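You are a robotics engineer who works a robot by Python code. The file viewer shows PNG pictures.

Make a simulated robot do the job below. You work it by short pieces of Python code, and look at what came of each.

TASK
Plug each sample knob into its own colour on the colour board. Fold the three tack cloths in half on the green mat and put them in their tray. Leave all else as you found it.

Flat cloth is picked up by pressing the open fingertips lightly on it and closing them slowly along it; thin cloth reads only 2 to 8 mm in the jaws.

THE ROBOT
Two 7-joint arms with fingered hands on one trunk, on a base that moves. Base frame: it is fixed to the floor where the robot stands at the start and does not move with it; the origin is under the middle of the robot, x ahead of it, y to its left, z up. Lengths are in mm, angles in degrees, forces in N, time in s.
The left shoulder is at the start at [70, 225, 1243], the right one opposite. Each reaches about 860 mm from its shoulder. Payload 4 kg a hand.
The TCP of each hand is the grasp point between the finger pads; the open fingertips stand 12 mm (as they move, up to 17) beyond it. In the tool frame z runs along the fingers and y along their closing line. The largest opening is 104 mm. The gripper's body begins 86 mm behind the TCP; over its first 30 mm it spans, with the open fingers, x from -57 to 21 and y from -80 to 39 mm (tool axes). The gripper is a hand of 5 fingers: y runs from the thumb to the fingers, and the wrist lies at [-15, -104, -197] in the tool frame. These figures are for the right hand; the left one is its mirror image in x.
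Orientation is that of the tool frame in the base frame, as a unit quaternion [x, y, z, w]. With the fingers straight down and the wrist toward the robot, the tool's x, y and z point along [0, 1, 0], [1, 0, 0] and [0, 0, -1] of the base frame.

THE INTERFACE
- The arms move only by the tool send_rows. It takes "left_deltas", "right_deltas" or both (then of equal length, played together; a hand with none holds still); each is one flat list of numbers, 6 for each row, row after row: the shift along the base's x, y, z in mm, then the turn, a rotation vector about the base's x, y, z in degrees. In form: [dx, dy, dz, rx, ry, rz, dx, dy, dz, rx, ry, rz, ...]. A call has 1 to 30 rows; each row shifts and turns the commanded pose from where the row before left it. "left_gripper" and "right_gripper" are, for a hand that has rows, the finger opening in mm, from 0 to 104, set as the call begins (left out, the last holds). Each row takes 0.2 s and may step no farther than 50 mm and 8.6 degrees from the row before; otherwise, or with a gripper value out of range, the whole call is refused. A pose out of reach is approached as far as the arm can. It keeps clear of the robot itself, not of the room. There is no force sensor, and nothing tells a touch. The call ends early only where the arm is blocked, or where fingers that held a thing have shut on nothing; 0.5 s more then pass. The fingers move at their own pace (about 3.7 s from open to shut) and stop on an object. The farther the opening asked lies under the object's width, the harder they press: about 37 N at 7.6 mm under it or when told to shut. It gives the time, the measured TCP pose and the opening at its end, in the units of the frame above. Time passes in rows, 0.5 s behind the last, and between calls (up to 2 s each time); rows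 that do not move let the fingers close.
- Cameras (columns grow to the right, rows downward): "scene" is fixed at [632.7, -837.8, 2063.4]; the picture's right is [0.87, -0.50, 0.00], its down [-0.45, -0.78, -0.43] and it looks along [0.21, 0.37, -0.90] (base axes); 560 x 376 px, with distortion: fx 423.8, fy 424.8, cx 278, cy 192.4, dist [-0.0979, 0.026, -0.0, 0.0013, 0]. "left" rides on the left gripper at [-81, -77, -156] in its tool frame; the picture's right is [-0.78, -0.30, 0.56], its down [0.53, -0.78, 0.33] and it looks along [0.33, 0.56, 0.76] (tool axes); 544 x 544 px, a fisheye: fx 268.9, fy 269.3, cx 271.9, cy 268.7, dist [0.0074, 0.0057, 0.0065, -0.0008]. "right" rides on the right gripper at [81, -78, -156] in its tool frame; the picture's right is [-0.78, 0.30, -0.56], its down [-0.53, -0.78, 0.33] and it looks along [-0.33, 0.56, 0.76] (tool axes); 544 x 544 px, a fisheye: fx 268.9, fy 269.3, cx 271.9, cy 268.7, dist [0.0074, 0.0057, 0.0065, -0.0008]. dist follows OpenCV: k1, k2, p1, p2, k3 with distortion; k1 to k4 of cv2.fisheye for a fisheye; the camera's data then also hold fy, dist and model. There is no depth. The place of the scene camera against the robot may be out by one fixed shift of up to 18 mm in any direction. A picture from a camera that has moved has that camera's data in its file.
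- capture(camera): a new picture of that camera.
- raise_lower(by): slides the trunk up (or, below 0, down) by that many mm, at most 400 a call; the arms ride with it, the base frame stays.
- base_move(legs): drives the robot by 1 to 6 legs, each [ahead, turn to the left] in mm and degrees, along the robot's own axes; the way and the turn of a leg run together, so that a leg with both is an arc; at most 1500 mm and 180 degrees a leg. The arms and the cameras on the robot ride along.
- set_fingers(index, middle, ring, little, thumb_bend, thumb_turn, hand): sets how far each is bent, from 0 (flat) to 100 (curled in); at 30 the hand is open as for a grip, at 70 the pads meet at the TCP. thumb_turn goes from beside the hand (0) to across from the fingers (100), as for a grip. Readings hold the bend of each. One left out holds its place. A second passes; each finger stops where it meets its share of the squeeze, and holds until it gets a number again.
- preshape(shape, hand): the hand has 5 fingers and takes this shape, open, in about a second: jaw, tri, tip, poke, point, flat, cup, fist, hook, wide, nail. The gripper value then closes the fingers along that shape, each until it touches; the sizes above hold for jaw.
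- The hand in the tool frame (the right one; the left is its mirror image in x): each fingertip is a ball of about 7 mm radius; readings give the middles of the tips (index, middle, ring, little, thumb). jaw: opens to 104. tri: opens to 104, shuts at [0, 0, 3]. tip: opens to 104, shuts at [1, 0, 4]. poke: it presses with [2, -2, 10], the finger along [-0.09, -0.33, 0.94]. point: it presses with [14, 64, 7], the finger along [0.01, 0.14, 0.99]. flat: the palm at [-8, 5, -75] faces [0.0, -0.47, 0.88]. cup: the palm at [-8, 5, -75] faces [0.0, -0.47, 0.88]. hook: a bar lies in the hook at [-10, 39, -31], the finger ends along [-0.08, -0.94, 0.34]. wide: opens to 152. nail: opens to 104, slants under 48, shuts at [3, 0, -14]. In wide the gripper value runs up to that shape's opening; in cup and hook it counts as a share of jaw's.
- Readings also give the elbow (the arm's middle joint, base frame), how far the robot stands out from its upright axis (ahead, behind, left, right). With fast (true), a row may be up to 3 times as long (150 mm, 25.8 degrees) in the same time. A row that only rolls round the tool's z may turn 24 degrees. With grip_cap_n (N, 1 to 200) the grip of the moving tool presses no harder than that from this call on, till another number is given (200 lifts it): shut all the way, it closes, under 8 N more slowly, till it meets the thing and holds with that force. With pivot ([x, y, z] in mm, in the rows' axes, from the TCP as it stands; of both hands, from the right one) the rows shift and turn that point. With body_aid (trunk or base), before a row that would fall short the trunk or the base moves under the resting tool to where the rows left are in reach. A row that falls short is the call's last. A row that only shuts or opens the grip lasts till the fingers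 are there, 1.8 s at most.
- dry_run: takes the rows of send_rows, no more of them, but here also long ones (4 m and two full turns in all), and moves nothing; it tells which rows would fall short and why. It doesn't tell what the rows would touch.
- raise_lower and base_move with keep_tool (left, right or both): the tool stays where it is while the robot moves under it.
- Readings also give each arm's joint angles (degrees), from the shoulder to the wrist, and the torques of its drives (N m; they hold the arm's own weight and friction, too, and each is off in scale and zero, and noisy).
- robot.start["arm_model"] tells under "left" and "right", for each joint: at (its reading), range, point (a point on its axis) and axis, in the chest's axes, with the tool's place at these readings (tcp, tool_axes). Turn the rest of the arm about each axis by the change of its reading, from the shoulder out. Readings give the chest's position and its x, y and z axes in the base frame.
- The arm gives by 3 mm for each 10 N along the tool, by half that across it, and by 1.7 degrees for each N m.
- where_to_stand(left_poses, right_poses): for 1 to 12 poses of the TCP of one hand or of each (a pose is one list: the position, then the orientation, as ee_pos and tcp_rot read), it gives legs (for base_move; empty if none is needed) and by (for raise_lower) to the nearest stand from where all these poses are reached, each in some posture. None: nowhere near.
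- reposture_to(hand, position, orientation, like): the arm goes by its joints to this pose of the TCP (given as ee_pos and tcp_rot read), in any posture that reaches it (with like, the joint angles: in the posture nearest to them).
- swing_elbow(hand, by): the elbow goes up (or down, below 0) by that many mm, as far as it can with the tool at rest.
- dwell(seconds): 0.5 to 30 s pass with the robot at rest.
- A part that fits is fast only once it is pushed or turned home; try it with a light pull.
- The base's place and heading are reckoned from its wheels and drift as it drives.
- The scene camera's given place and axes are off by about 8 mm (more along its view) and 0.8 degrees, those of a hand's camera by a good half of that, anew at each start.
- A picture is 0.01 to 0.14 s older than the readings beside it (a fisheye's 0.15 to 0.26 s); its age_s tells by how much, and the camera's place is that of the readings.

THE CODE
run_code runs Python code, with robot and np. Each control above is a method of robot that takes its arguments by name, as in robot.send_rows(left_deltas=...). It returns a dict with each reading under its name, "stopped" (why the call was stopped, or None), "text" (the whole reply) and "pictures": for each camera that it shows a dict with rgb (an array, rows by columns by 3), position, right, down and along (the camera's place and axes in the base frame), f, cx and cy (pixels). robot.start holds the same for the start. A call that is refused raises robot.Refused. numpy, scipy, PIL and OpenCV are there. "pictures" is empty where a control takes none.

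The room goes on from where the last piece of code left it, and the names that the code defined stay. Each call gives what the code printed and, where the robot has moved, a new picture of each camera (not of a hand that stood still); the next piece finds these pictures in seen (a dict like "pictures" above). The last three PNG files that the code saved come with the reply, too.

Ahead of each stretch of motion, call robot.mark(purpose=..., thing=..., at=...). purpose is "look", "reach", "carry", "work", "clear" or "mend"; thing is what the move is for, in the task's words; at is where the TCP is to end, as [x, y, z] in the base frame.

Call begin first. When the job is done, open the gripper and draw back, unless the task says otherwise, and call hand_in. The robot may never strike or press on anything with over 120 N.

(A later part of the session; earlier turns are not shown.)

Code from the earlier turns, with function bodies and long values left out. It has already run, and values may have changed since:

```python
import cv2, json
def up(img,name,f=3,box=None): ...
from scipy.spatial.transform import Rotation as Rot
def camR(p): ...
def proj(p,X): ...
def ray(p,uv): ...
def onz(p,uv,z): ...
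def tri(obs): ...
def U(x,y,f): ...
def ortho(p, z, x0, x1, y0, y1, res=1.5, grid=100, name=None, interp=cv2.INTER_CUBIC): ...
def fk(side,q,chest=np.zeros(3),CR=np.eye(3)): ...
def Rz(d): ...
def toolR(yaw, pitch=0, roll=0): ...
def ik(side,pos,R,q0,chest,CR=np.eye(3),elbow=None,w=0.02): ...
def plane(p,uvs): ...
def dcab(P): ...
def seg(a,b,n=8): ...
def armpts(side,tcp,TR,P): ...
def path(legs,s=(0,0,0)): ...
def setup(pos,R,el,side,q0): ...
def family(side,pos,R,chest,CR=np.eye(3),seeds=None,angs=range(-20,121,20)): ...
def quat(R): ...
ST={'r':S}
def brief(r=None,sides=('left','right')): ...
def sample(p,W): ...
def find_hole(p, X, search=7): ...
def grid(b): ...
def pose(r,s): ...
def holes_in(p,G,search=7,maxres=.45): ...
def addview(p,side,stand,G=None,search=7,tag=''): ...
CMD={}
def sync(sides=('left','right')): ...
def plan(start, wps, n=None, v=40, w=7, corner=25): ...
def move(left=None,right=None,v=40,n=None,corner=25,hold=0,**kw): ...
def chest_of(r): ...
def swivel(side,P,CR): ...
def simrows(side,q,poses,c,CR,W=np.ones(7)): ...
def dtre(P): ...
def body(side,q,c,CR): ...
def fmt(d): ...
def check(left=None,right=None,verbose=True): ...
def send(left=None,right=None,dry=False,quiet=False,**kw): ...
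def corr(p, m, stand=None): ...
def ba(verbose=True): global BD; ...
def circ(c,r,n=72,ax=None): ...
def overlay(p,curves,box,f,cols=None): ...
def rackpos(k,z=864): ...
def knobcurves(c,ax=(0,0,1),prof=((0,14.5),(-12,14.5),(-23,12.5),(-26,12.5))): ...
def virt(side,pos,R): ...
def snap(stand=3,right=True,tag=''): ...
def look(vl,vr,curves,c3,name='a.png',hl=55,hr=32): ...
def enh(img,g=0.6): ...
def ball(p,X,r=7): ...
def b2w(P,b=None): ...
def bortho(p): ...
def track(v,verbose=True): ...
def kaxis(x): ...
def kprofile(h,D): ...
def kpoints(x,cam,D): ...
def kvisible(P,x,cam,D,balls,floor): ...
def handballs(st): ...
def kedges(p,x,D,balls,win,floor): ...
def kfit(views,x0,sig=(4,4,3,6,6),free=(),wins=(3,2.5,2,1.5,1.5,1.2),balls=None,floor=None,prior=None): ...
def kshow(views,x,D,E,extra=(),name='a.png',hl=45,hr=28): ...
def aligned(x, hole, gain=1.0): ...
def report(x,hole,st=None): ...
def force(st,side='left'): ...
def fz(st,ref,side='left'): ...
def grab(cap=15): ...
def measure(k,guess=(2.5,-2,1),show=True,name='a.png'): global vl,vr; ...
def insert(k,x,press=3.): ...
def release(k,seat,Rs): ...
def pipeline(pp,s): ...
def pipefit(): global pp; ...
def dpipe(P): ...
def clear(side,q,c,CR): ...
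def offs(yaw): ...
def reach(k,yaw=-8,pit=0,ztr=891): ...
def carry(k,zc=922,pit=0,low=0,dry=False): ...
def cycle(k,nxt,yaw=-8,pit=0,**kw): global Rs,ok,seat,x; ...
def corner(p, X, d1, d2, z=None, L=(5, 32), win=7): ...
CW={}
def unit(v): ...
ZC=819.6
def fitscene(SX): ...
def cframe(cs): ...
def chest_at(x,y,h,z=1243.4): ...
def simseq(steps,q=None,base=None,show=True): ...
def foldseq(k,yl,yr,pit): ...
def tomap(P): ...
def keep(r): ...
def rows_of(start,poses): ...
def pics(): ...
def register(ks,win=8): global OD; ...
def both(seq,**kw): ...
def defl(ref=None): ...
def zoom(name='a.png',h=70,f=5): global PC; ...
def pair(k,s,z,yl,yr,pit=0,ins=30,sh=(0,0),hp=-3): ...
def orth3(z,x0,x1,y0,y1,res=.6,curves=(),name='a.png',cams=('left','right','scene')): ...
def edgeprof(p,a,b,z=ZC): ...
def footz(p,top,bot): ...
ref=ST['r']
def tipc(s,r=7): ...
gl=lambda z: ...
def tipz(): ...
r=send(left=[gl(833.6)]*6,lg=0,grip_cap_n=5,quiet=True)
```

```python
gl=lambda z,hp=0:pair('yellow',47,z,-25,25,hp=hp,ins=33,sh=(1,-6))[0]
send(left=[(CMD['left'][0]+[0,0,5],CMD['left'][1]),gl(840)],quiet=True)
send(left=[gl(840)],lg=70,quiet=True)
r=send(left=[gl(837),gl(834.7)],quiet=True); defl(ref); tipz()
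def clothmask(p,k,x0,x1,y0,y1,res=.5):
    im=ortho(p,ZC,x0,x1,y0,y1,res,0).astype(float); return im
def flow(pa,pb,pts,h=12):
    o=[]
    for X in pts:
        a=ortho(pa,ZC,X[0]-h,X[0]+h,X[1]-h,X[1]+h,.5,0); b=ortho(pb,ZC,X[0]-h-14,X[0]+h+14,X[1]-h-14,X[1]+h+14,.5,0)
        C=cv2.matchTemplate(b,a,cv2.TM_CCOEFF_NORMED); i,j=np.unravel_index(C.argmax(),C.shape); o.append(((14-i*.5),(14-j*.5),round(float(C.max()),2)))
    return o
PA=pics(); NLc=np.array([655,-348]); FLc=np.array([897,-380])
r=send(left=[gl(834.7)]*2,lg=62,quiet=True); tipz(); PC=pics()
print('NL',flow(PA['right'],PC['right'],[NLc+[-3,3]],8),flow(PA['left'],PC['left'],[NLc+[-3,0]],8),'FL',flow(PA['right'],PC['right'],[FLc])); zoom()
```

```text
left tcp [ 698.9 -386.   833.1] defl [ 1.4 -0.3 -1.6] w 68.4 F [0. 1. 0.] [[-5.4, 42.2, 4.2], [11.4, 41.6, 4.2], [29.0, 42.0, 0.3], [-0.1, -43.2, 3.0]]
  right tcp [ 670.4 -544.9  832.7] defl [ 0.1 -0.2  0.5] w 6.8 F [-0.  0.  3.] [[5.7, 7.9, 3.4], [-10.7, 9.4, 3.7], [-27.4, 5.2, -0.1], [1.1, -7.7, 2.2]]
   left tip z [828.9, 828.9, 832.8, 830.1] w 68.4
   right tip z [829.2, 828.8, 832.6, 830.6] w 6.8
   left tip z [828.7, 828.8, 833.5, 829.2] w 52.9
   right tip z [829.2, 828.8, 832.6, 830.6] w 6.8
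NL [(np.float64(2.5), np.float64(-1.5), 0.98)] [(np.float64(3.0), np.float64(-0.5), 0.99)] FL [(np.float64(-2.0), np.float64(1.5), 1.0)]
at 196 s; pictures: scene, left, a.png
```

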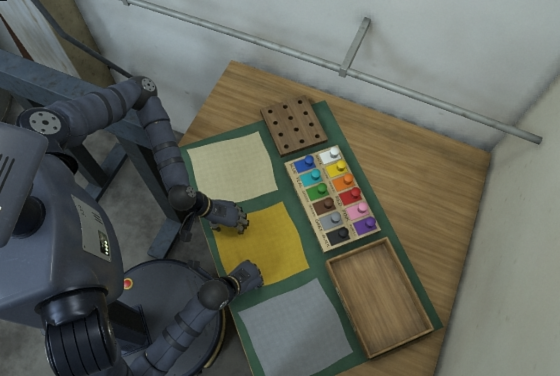

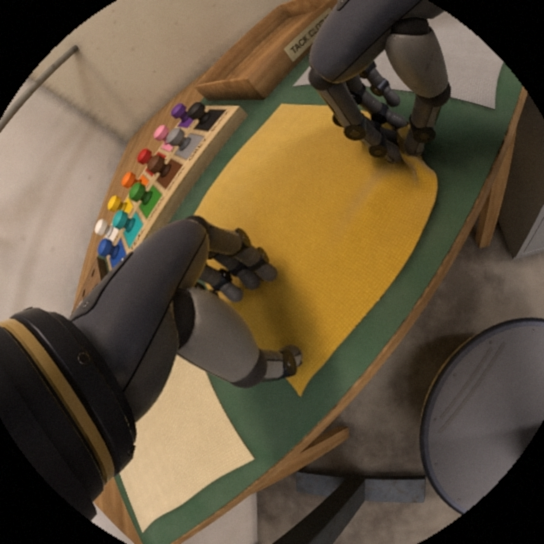

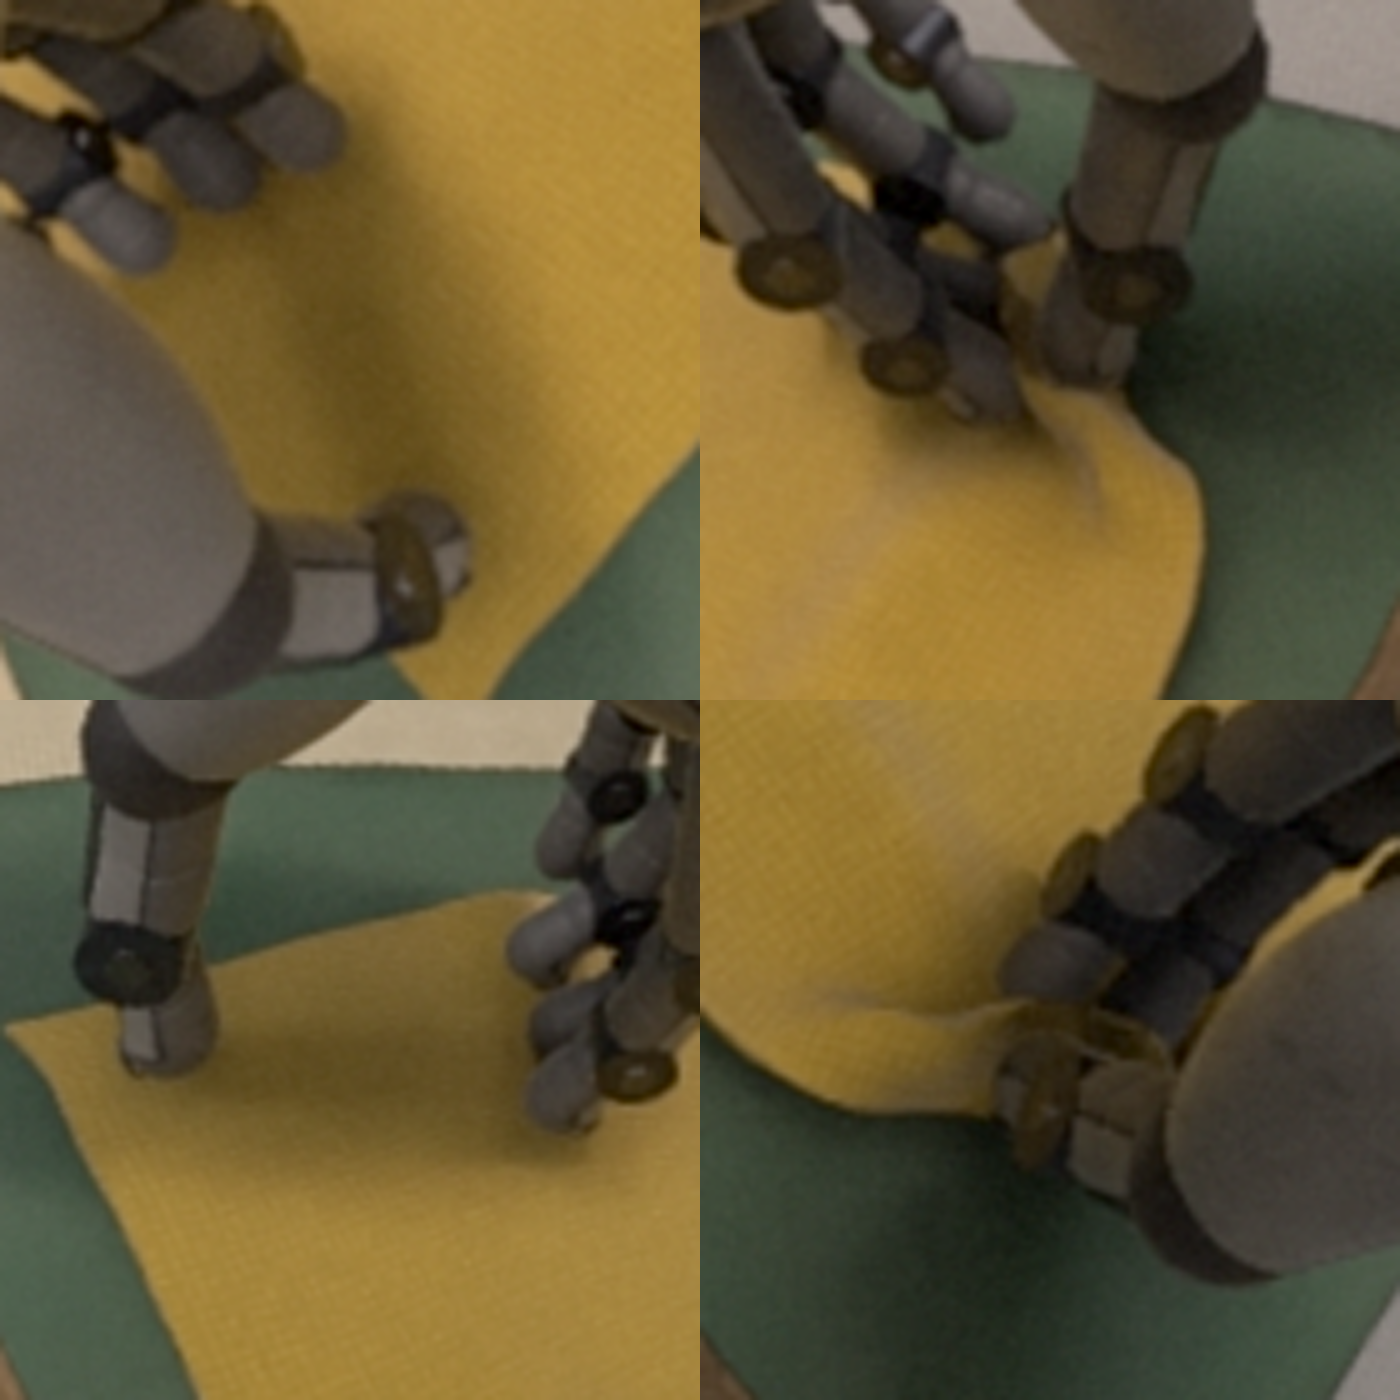

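```python
def stepinfo():
    global PC
    PC=pics(); f=ST['r']['left_fingertips']; print('t',ST['r']['t'],'w',ST['r']['left_gripper_width'],'y',f[0][1],f[1][1],f[4][1],'z',ST['r']['left_ee_pos'][2],'NL',np.round(flow(PA['right'],PC['right'],[NLc+[-3,3]],8),1).tolist(),'FL',np.round(flow(PA['right'],PC['right'],[FLc]),1).tolist())
for w in(48,43):
    r=send(left=[gl(834.7)]*2,lg=w,quiet=True); stepinfo()
zoom()
```

```text
t 197.3 w 44.6 y 29.8 29.7 -29.4 z 833.1 NL [[-3.0, 0.0, 1.0]] FL [[-4.5, 3.5, 1.0]]
t 198.2 w 40.3 y 29.4 28.1 -28.1 z 833.2 NL [[-4.0, 0.5, 1.0]] FL [[-4.5, 3.5, 1.0]]
at 198 s; pictures: scene, left, a.png
```

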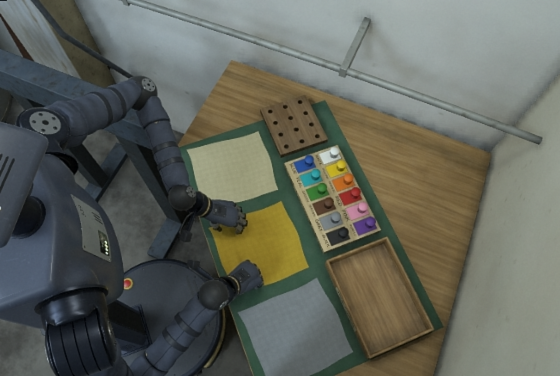

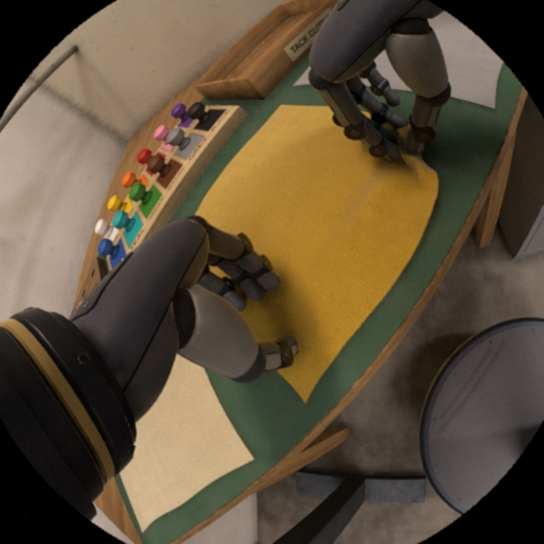

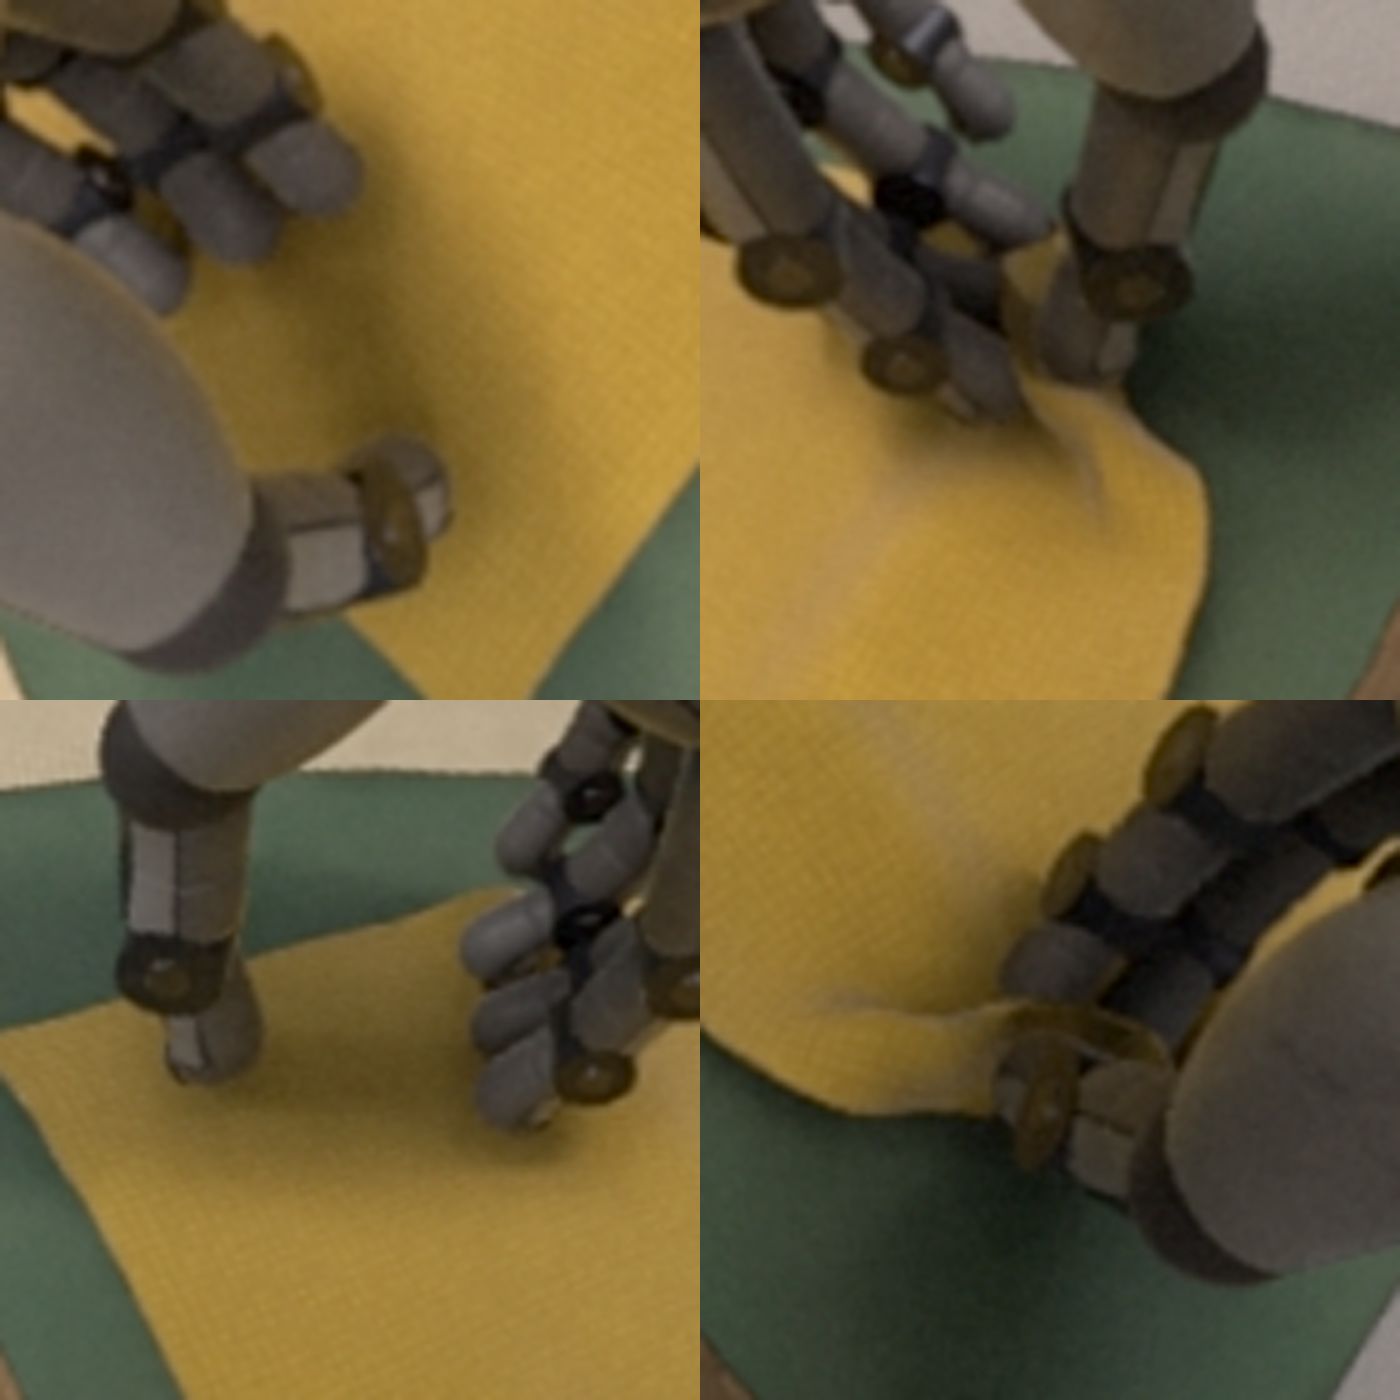

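```python
gl=lambda z,hp=0:pair('yellow',21,z,-25,25,hp=hp,ins=30,sh=(-3,-6))[0]
send(left=[(CMD['left'][0]+[0,0,6],CMD['left'][1]),gl(841)],lg=52,quiet=True)
r=send(left=[gl(836),gl(833.3)],quiet=True); defl(ref); tipz()
PA=pics(); NLc=np.array([651,-347.5]); FLc=np.array([893,-377]); PC=PA
orth3(ZC,610,760,-450,-310,res=.3,curves=tipc('left'),cams=('left','right'))
```

```text
left tcp [ 670.  -379.8  832.6] defl [ 1.9 -0.4 -0.7] w 51.8 F [ 3. -0.  3.] [[-5.9, 30.9, 3.9], [10.5, 33.4, 3.5], [28.5, 34.6, -0.3], [0.4, -34.9, 3.1]]
  right tcp [ 670.4 -544.9  832.7] defl [ 0.1 -0.2  0.5] w 6.8 F [0. 0. 3.] [[6.0, 7.7, 3.7], [-10.7, 9.4, 3.7], [-27.4, 5.2, -0.1], [1.1, -7.7, 2.2]]
   left tip z [828.8, 829.1, 832.9, 829.4] w 51.8
   right tip z [828.9, 828.8, 832.6, 830.6] w 6.8
at 200 s; pictures: scene, left, a.png
```

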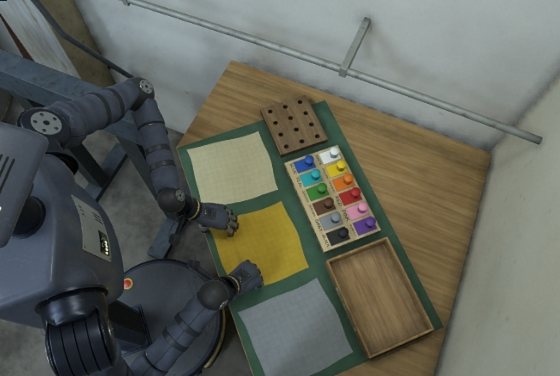

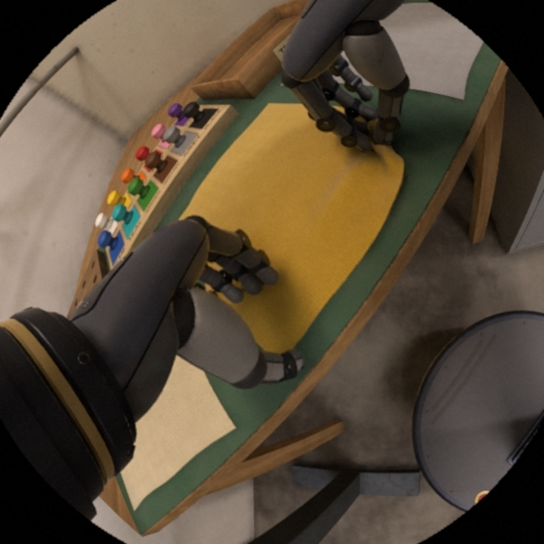

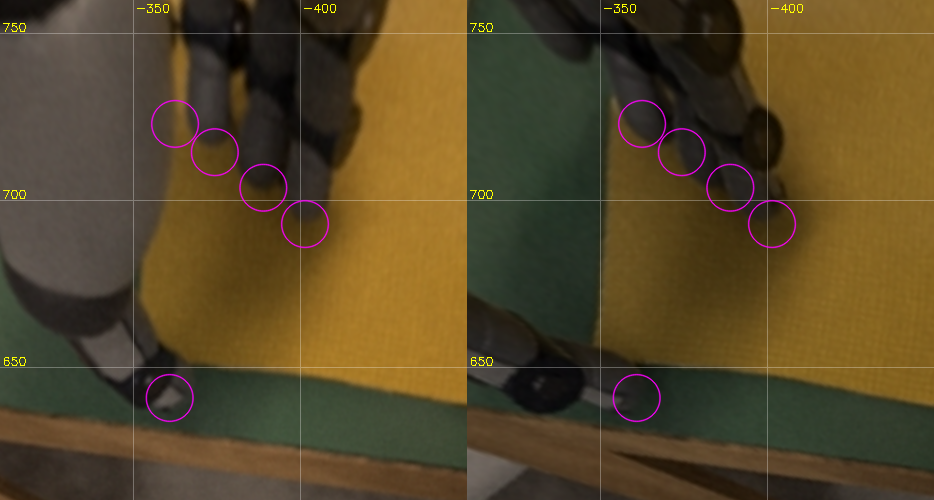

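```python
for w in(42,30):
    r=send(left=[gl(833.3)]*2,lg=w,grip_cap_n=5,quiet=True); stepinfo()
zoom()
```

```text
t 201.1 w 42.8 y 28.1 29.6 -29.1 z 833.1 NL [[4.5, -5.0, 1.0]] FL [[0.0, 0.0, 1.0]]
t 202.5 w 27.7 y 20.5 21.6 -17.2 z 832.7 NL [[12.5, -10.5, 0.9]] FL [[0.0, 0.0, 1.0]]
at 202 s; pictures: scene, left, a.png
```

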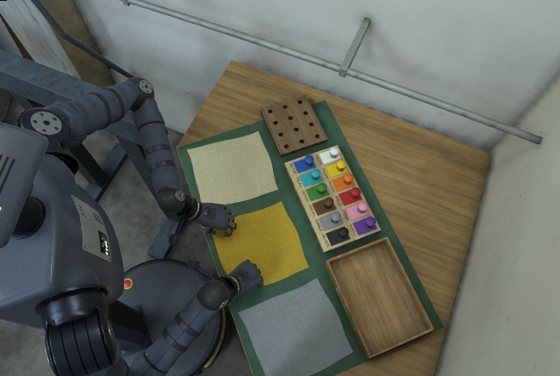

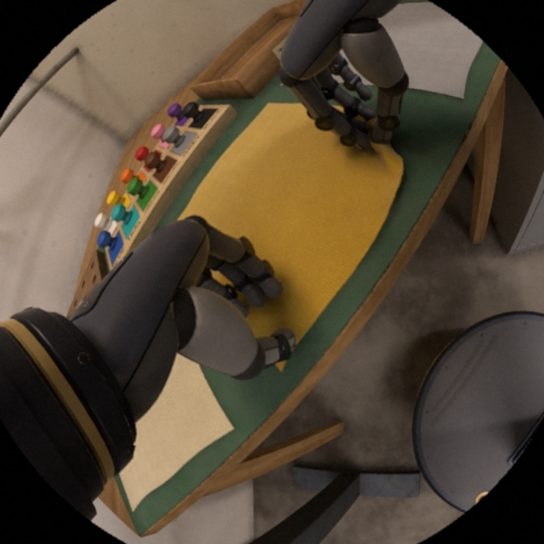

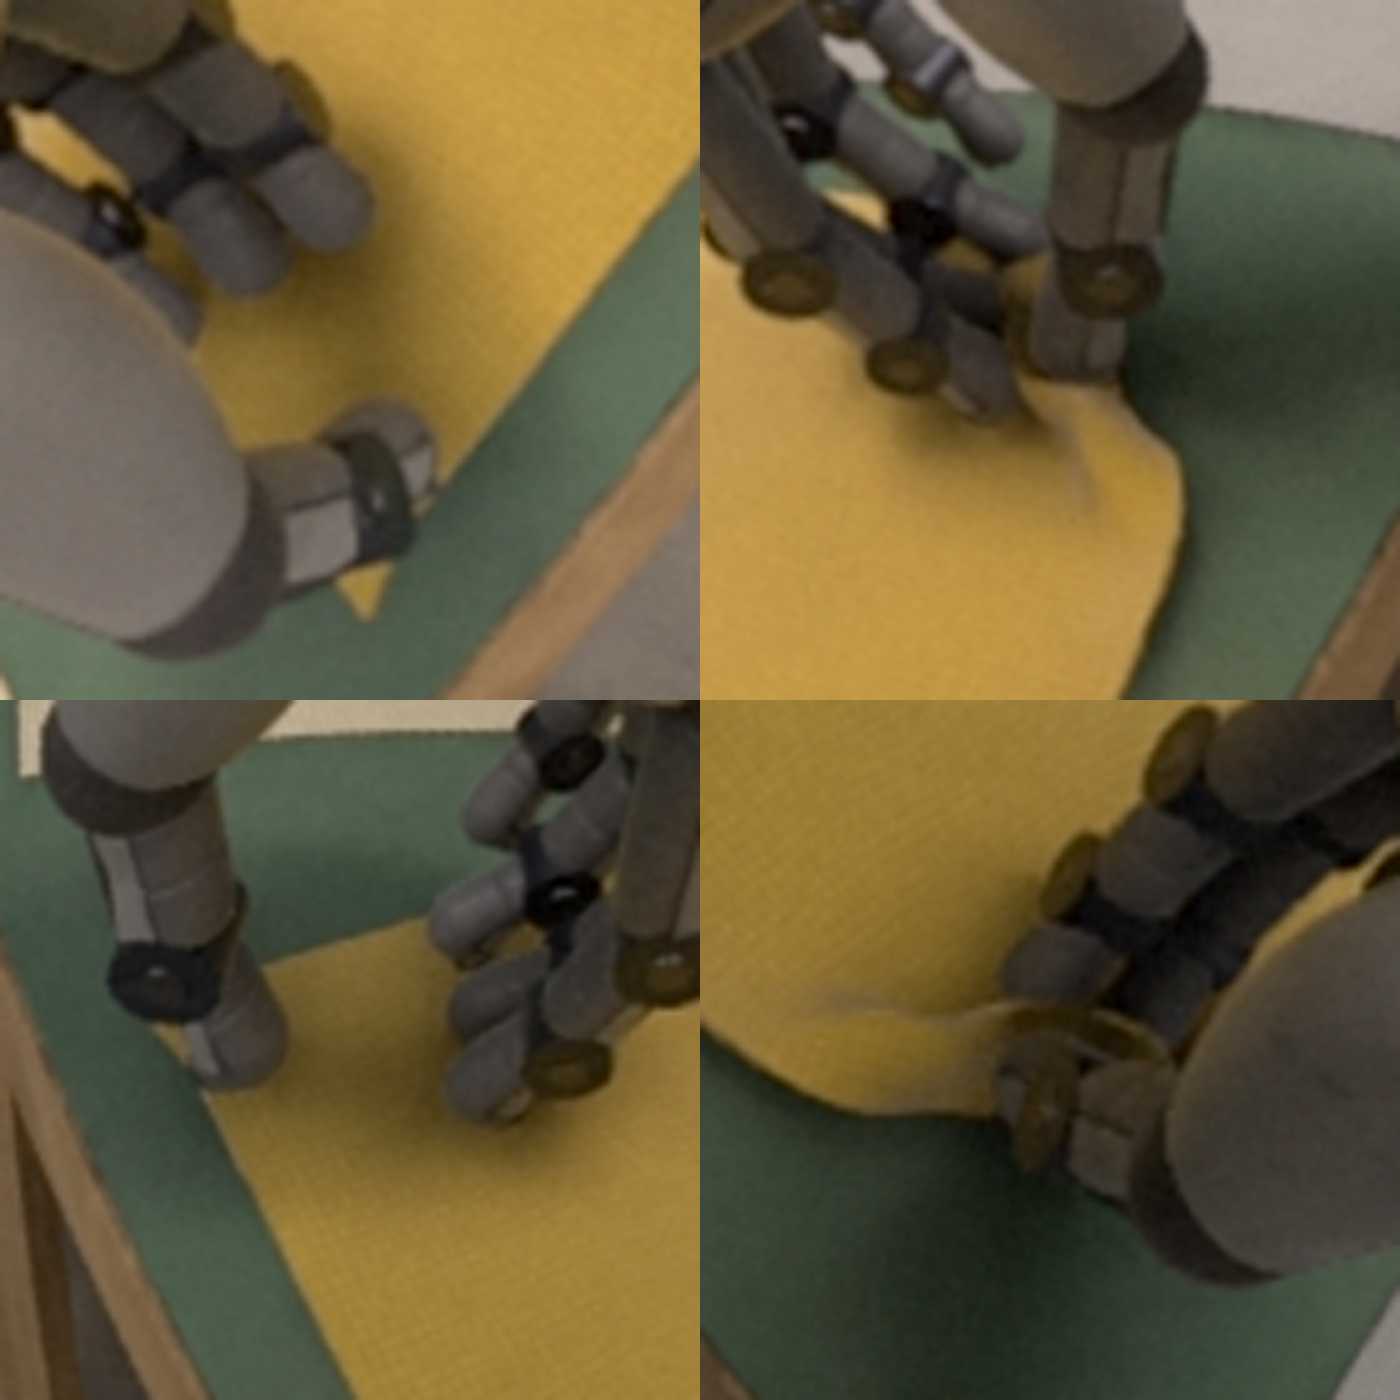

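```python
CMD['left']=(CMD['left'][0]+[1.4,-.3,-1.6],CMD['left'][1])
gl=lambda z,hp=0:pair('yellow',55,z,-25,25,hp=hp,ins=35,sh=(-3,-6))[0]
send(left=[(CMD['left'][0]+[0,0,7],CMD['left'][1]),gl(842)],quiet=True)
send(left=[gl(842)],lg=90,quiet=True)
if ST['r']['left_gripper_width']<86: send(left=[gl(842)],lg=90,quiet=True)
defl(ref)
r=send(left=[gl(835),gl(830.6)],quiet=True); defl(ref); tipz()
PA=pics(); PC=PA
r=send(left=[gl(830.6)]*2,lg=74,grip_cap_n=10,quiet=True); stepinfo(); defl(ref); zoom()
```

```text
left tcp [ 700.6 -388.8  842. ] defl [-0.5 -0.1  0. ] w 90.4 F [ 0. -0. -0.] [[-5.7, 52.1, 3.6], [10.7, 52.2, 4.3], [27.1, 51.9, 0.2], [1.5, -52.7, 2.4]]
  right tcp [ 670.5 -544.8  832.7] defl [ 0.2 -0.1  0.5] w 6.8 F [-0.  0.  3.] [[6.0, 7.7, 3.7], [-10.7, 9.4, 3.7], [-27.4, 5.2, -0.1], [1.1, -7.7, 2.2]]
  left tcp [ 701.1 -389.1  832.5] defl [-0.  -0.4  1.9] w 90.0 F [ 1. -0.  4.] [[-5.7, 52.1, 3.6], [10.2, 51.1, 4.3], [27.1, 51.9, 0.2], [1.5, -52.7, 2.4]]
  right tcp [ 670.4 -544.8  832.7] defl [ 0.1 -0.1  0.5] w 6.8 F [-0. -0.  3.] [[6.0, 7.7, 3.7], [-10.7, 9.4, 3.7], [-27.4, 5.2, -0.1], [1.1, -7.7, 2.2]]
   left tip z [829.0, 828.3, 832.5, 830.0] w 90.0
   right tip z [828.9, 828.8, 832.6, 830.6] w 6.8
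t 206.5 w 62.3 y 37.0 41.5 -37.8 z 832.7 NL [[11.0, -7.5, 0.8]] FL [[-1.5, 1.0, 1.0]]
  left tcp [ 700.5 -389.2  832.7] defl [-0.6 -0.5  2.1] w 62.3 F [-2.  2.  7.] [[-6.0, 37.0, 3.9], [11.0, 41.5, 4.0], [28.1, 34.2, 0.3], [-0.6, -37.8, 3.6]]
  right tcp [ 670.4 -544.8  832.7] defl [ 0.1 -0.1  0.5] w 6.8 F [1. 0. 3.] [[6.0, 7.7, 3.7], [-10.7, 9.4, 3.7], [-27.4, 5.2, -0.1], [1.1, -7.7, 2.2]]
at 206 s; pictures: scene, left, a.png
```

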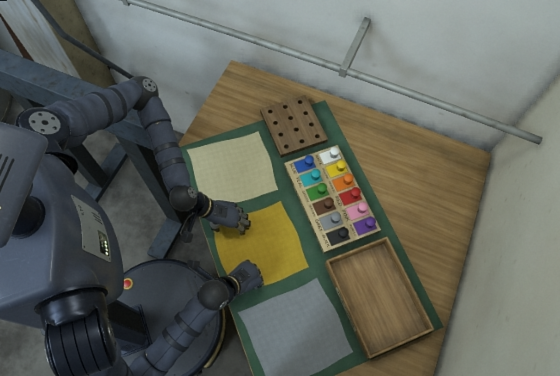

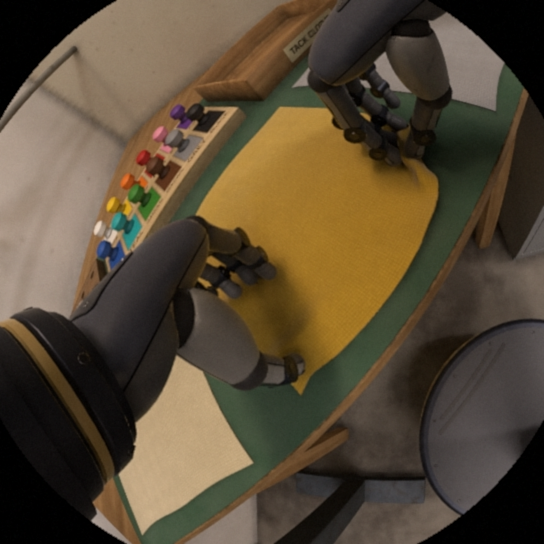

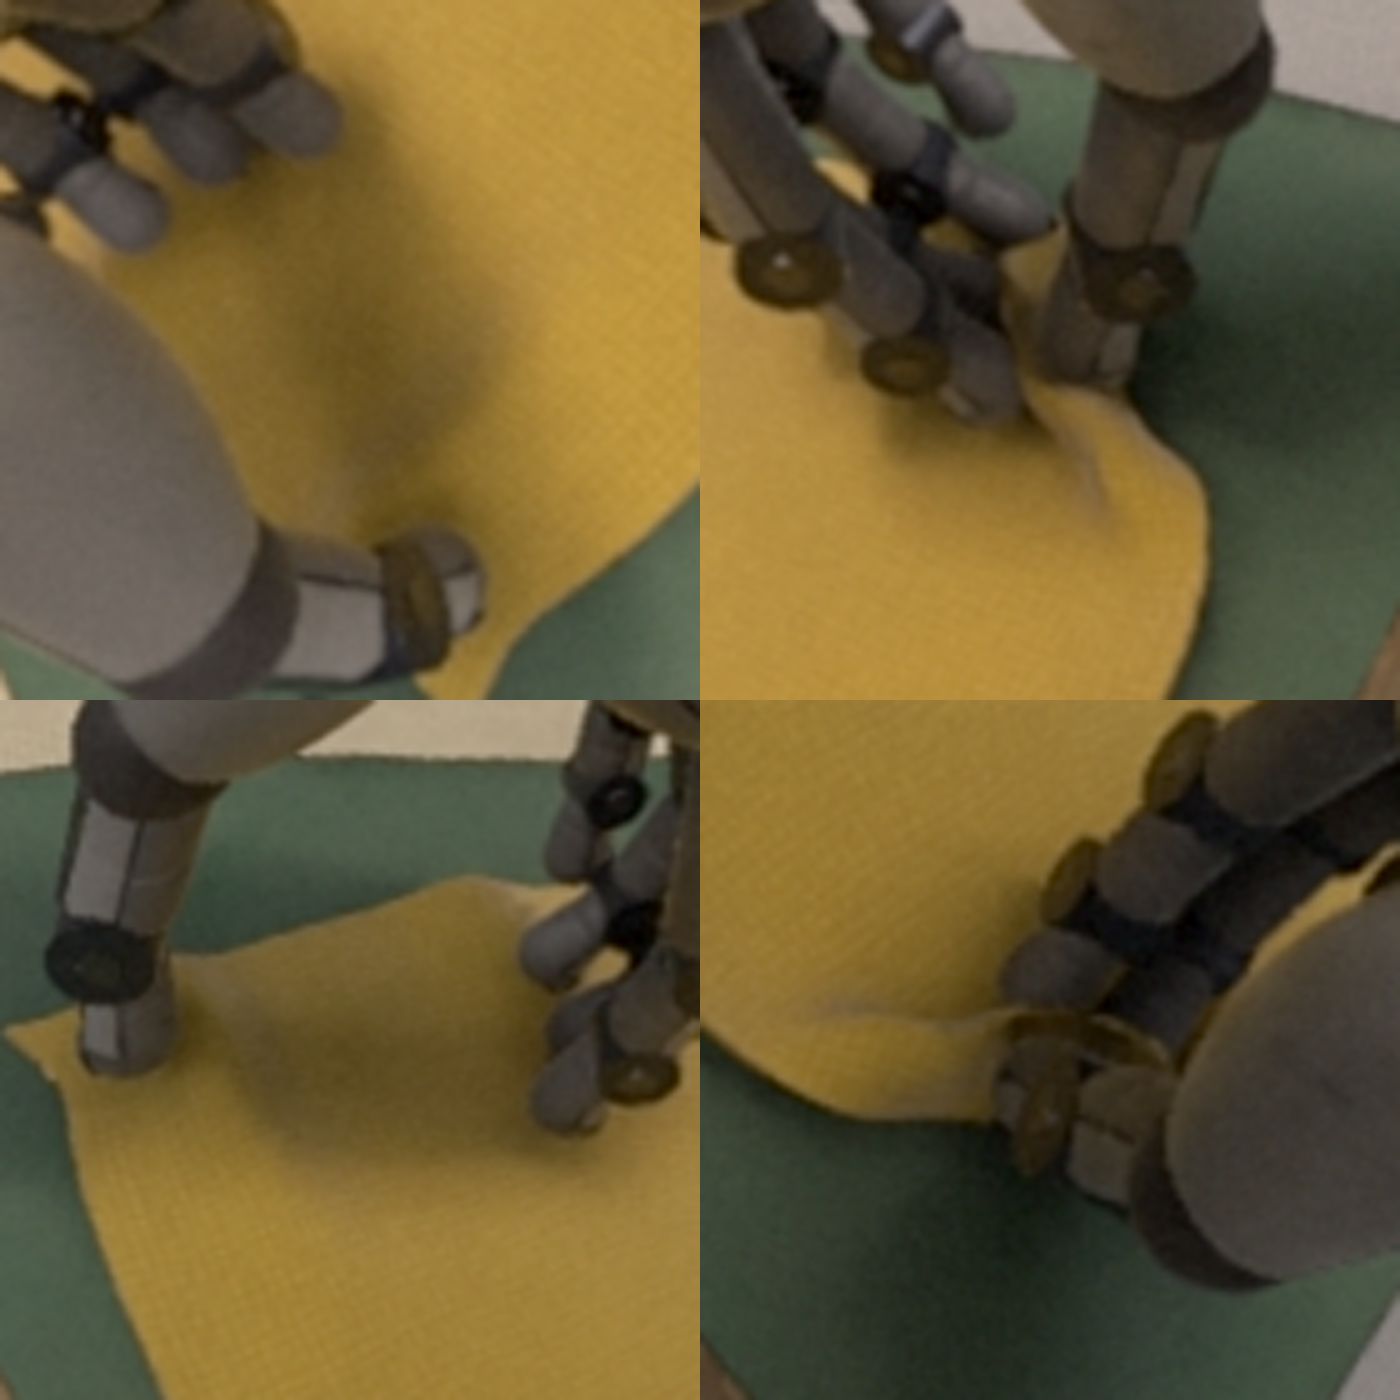

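```python
r=send(left=[gl(830.8)]*2,lg=50,quiet=True); stepinfo(); defl(ref); zoom()
```

```text
t 207.6 w 39.2 y 23.0 30.7 -21.3 z 832.5 NL [[-2.5, 6.5, 0.2]] FL [[-1.5, 1.0, 1.0]]
  left tcp [ 702.  -389.7  832.5] defl [ 0.9 -1.   1.7] w 39.2 F [2. 0. 5.] [[-5.7, 23.0, 2.9], [11.5, 30.7, 4.6], [27.8, 23.8, -0.1], [-0.6, -21.3, 2.1]]
  right tcp [ 670.5 -544.9  832.7] defl [ 0.2 -0.2  0.5] w 6.8 F [0. 0. 3.] [[6.0, 7.7, 3.7], [-10.7, 9.4, 3.7], [-27.4, 5.2, -0.1], [1.1, -7.7, 2.2]]
at 208 s; pictures: scene, left, a.png
```

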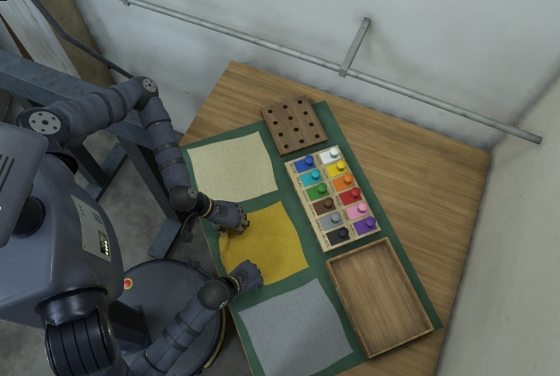

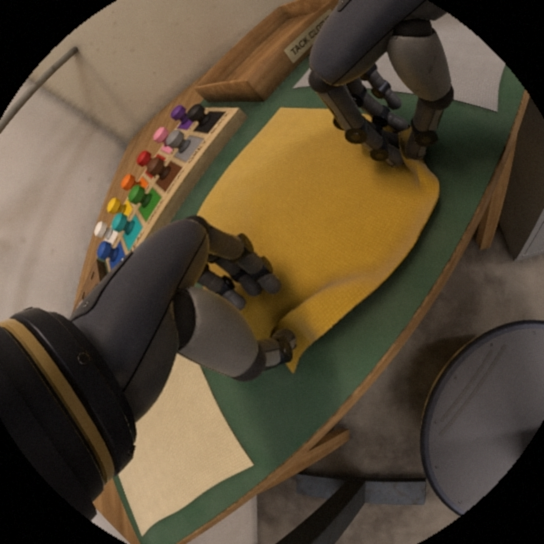

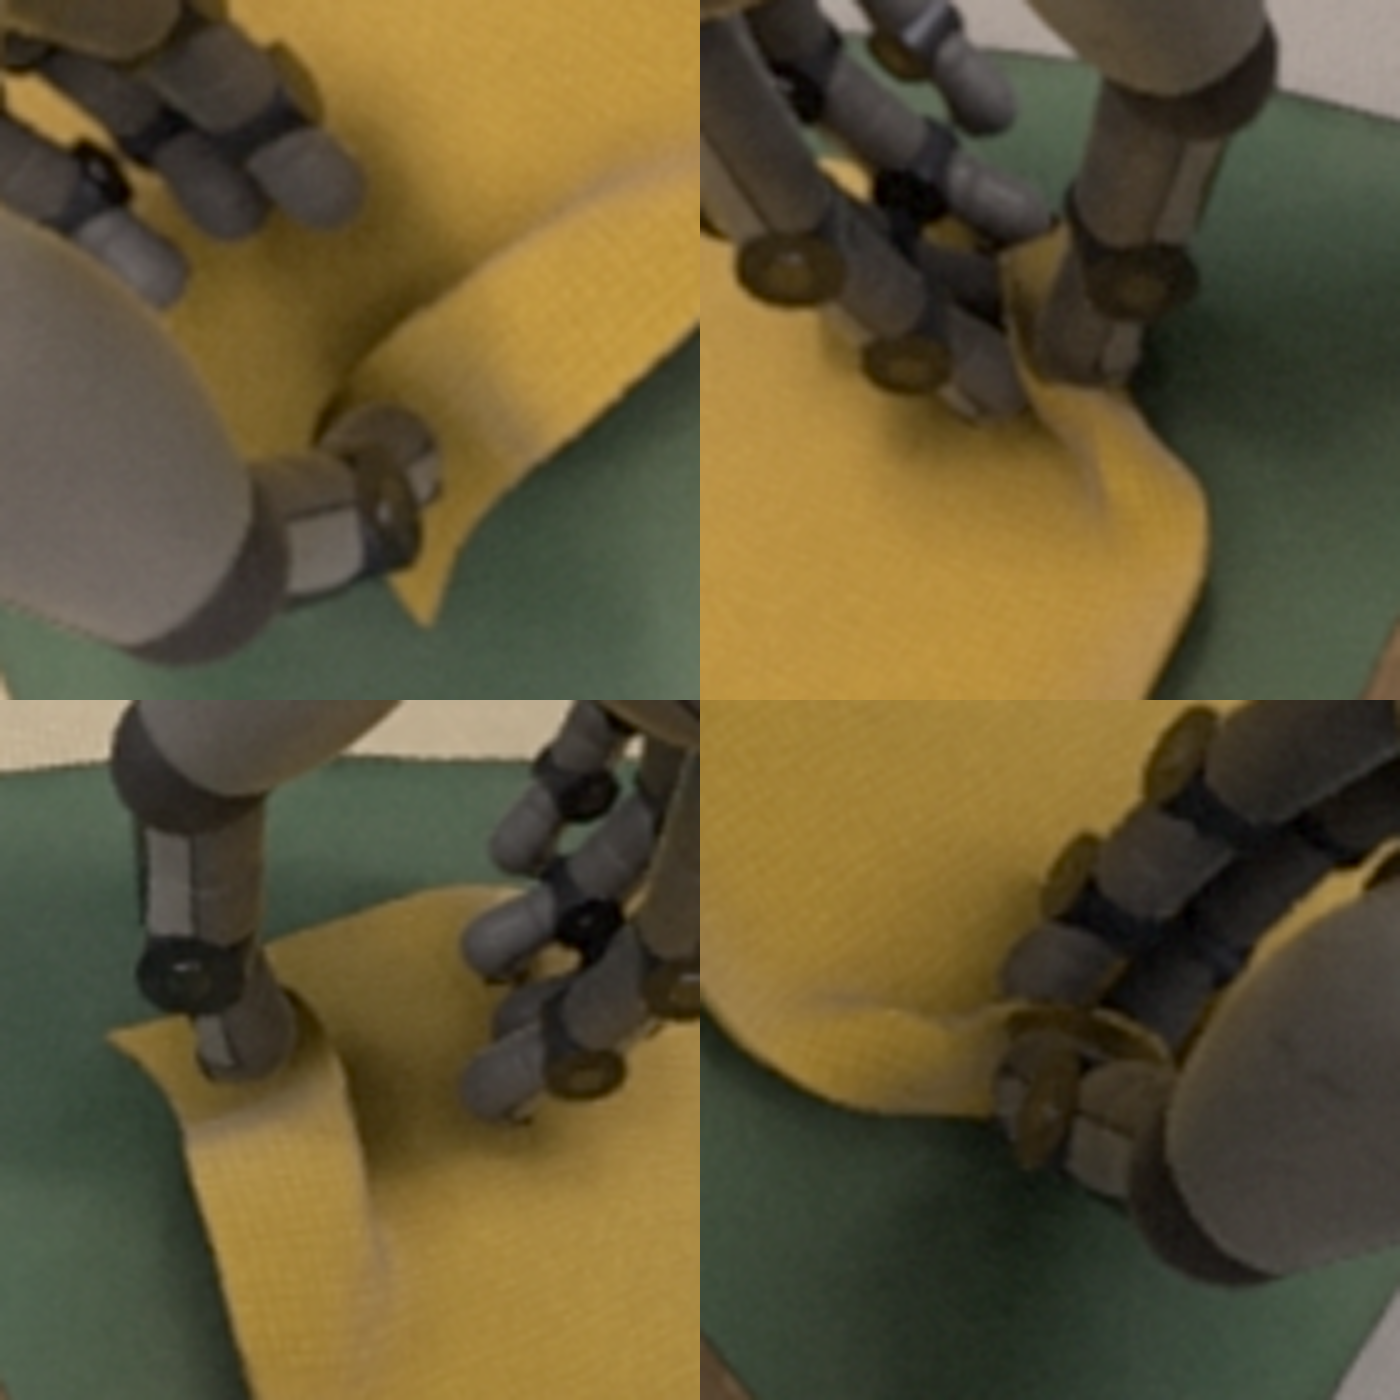

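```python
r=send(left=[gl(832.0)],lg=0,grip_cap_n=5,quiet=True); stepinfo()
r=send(left=[gl(832.0)]*5,lg=0,grip_cap_n=5,quiet=True); stepinfo(); defl(ref); zoom()
```

```text
t 208.3 w 33.1 y 19.6 25.1 -18.1 z 832.1 NL [[-3.0, 11.5, 0.2]] FL [[-3.0, 2.5, 1.0]]
t 209.8 w 22.7 y 14.2 19.2 -12.2 z 832.3 NL [[-4.5, 6.0, 0.2]] FL [[-3.0, 2.5, 1.0]]
  left tcp [ 701.2 -389.3  832.3] defl [ 0.1 -0.6  0.3] w 22.7 F [ 1. -0.  2.] [[-5.7, 14.2, 2.6], [10.3, 19.2, 4.0], [27.7, 14.1, 0.0], [-0.9, -12.2, 1.9]]
  right tcp [ 670.5 -544.9  832.7] defl [ 0.2 -0.2  0.5] w 6.8 F [-0.  0.  4.] [[6.0, 7.7, 3.7], [-10.7, 9.4, 3.7], [-27.4, 5.2, -0.1], [1.1, -7.7, 2.2]]
at 210 s; pictures: scene, left, a.png
```

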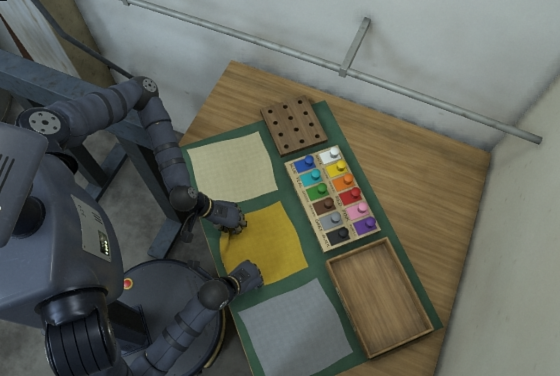

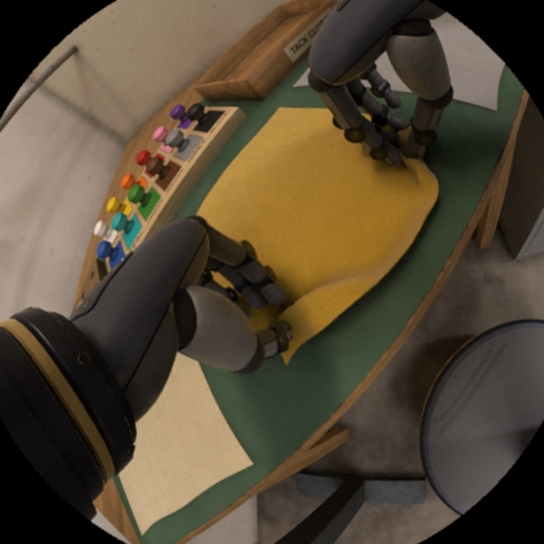

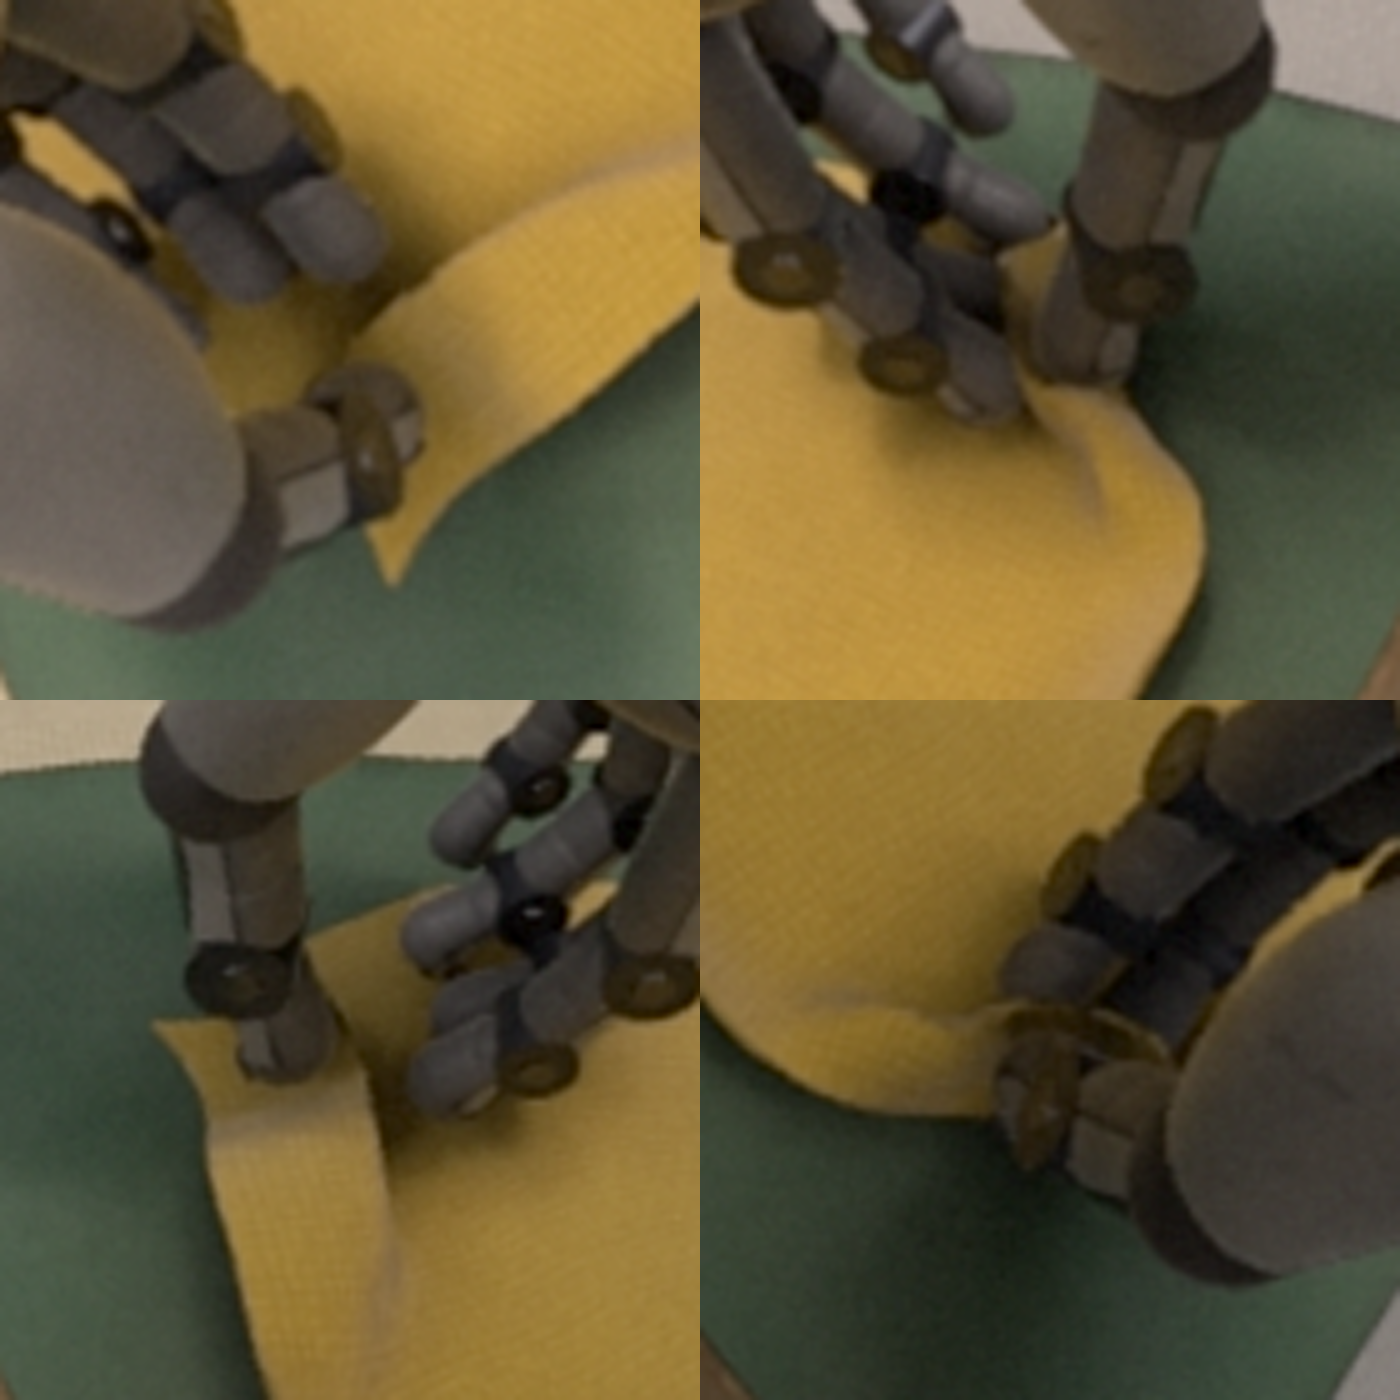

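```python
r=send(left=[gl(832.0)]*10,lg=0,grip_cap_n=5,quiet=True); stepinfo(); defl(ref); zoom()
```

```text
t 212.0 w 16.6 y 9.1 15.8 -9.2 z 832.2 NL [[-3.5, 9.0, 0.3]] FL [[-3.0, 2.5, 1.0]]
  left tcp [ 701.  -389.3  832.2] defl [-0.1 -0.6  0.2] w 16.6 F [ 1. -0.  2.] [[-4.7, 9.1, 2.6], [11.0, 15.8, 3.3], [27.0, 10.6, -0.6], [-1.1, -9.2, 0.6]]
  right tcp [ 670.5 -544.8  832.7] defl [ 0.2 -0.1  0.5] w 6.8 F [-0.  0.  3.] [[6.0, 7.7, 3.7], [-10.7, 9.4, 3.7], [-27.4, 5.2, -0.1], [1.1, -7.7, 2.2]]
at 212 s; pictures: scene, left, a.png
```

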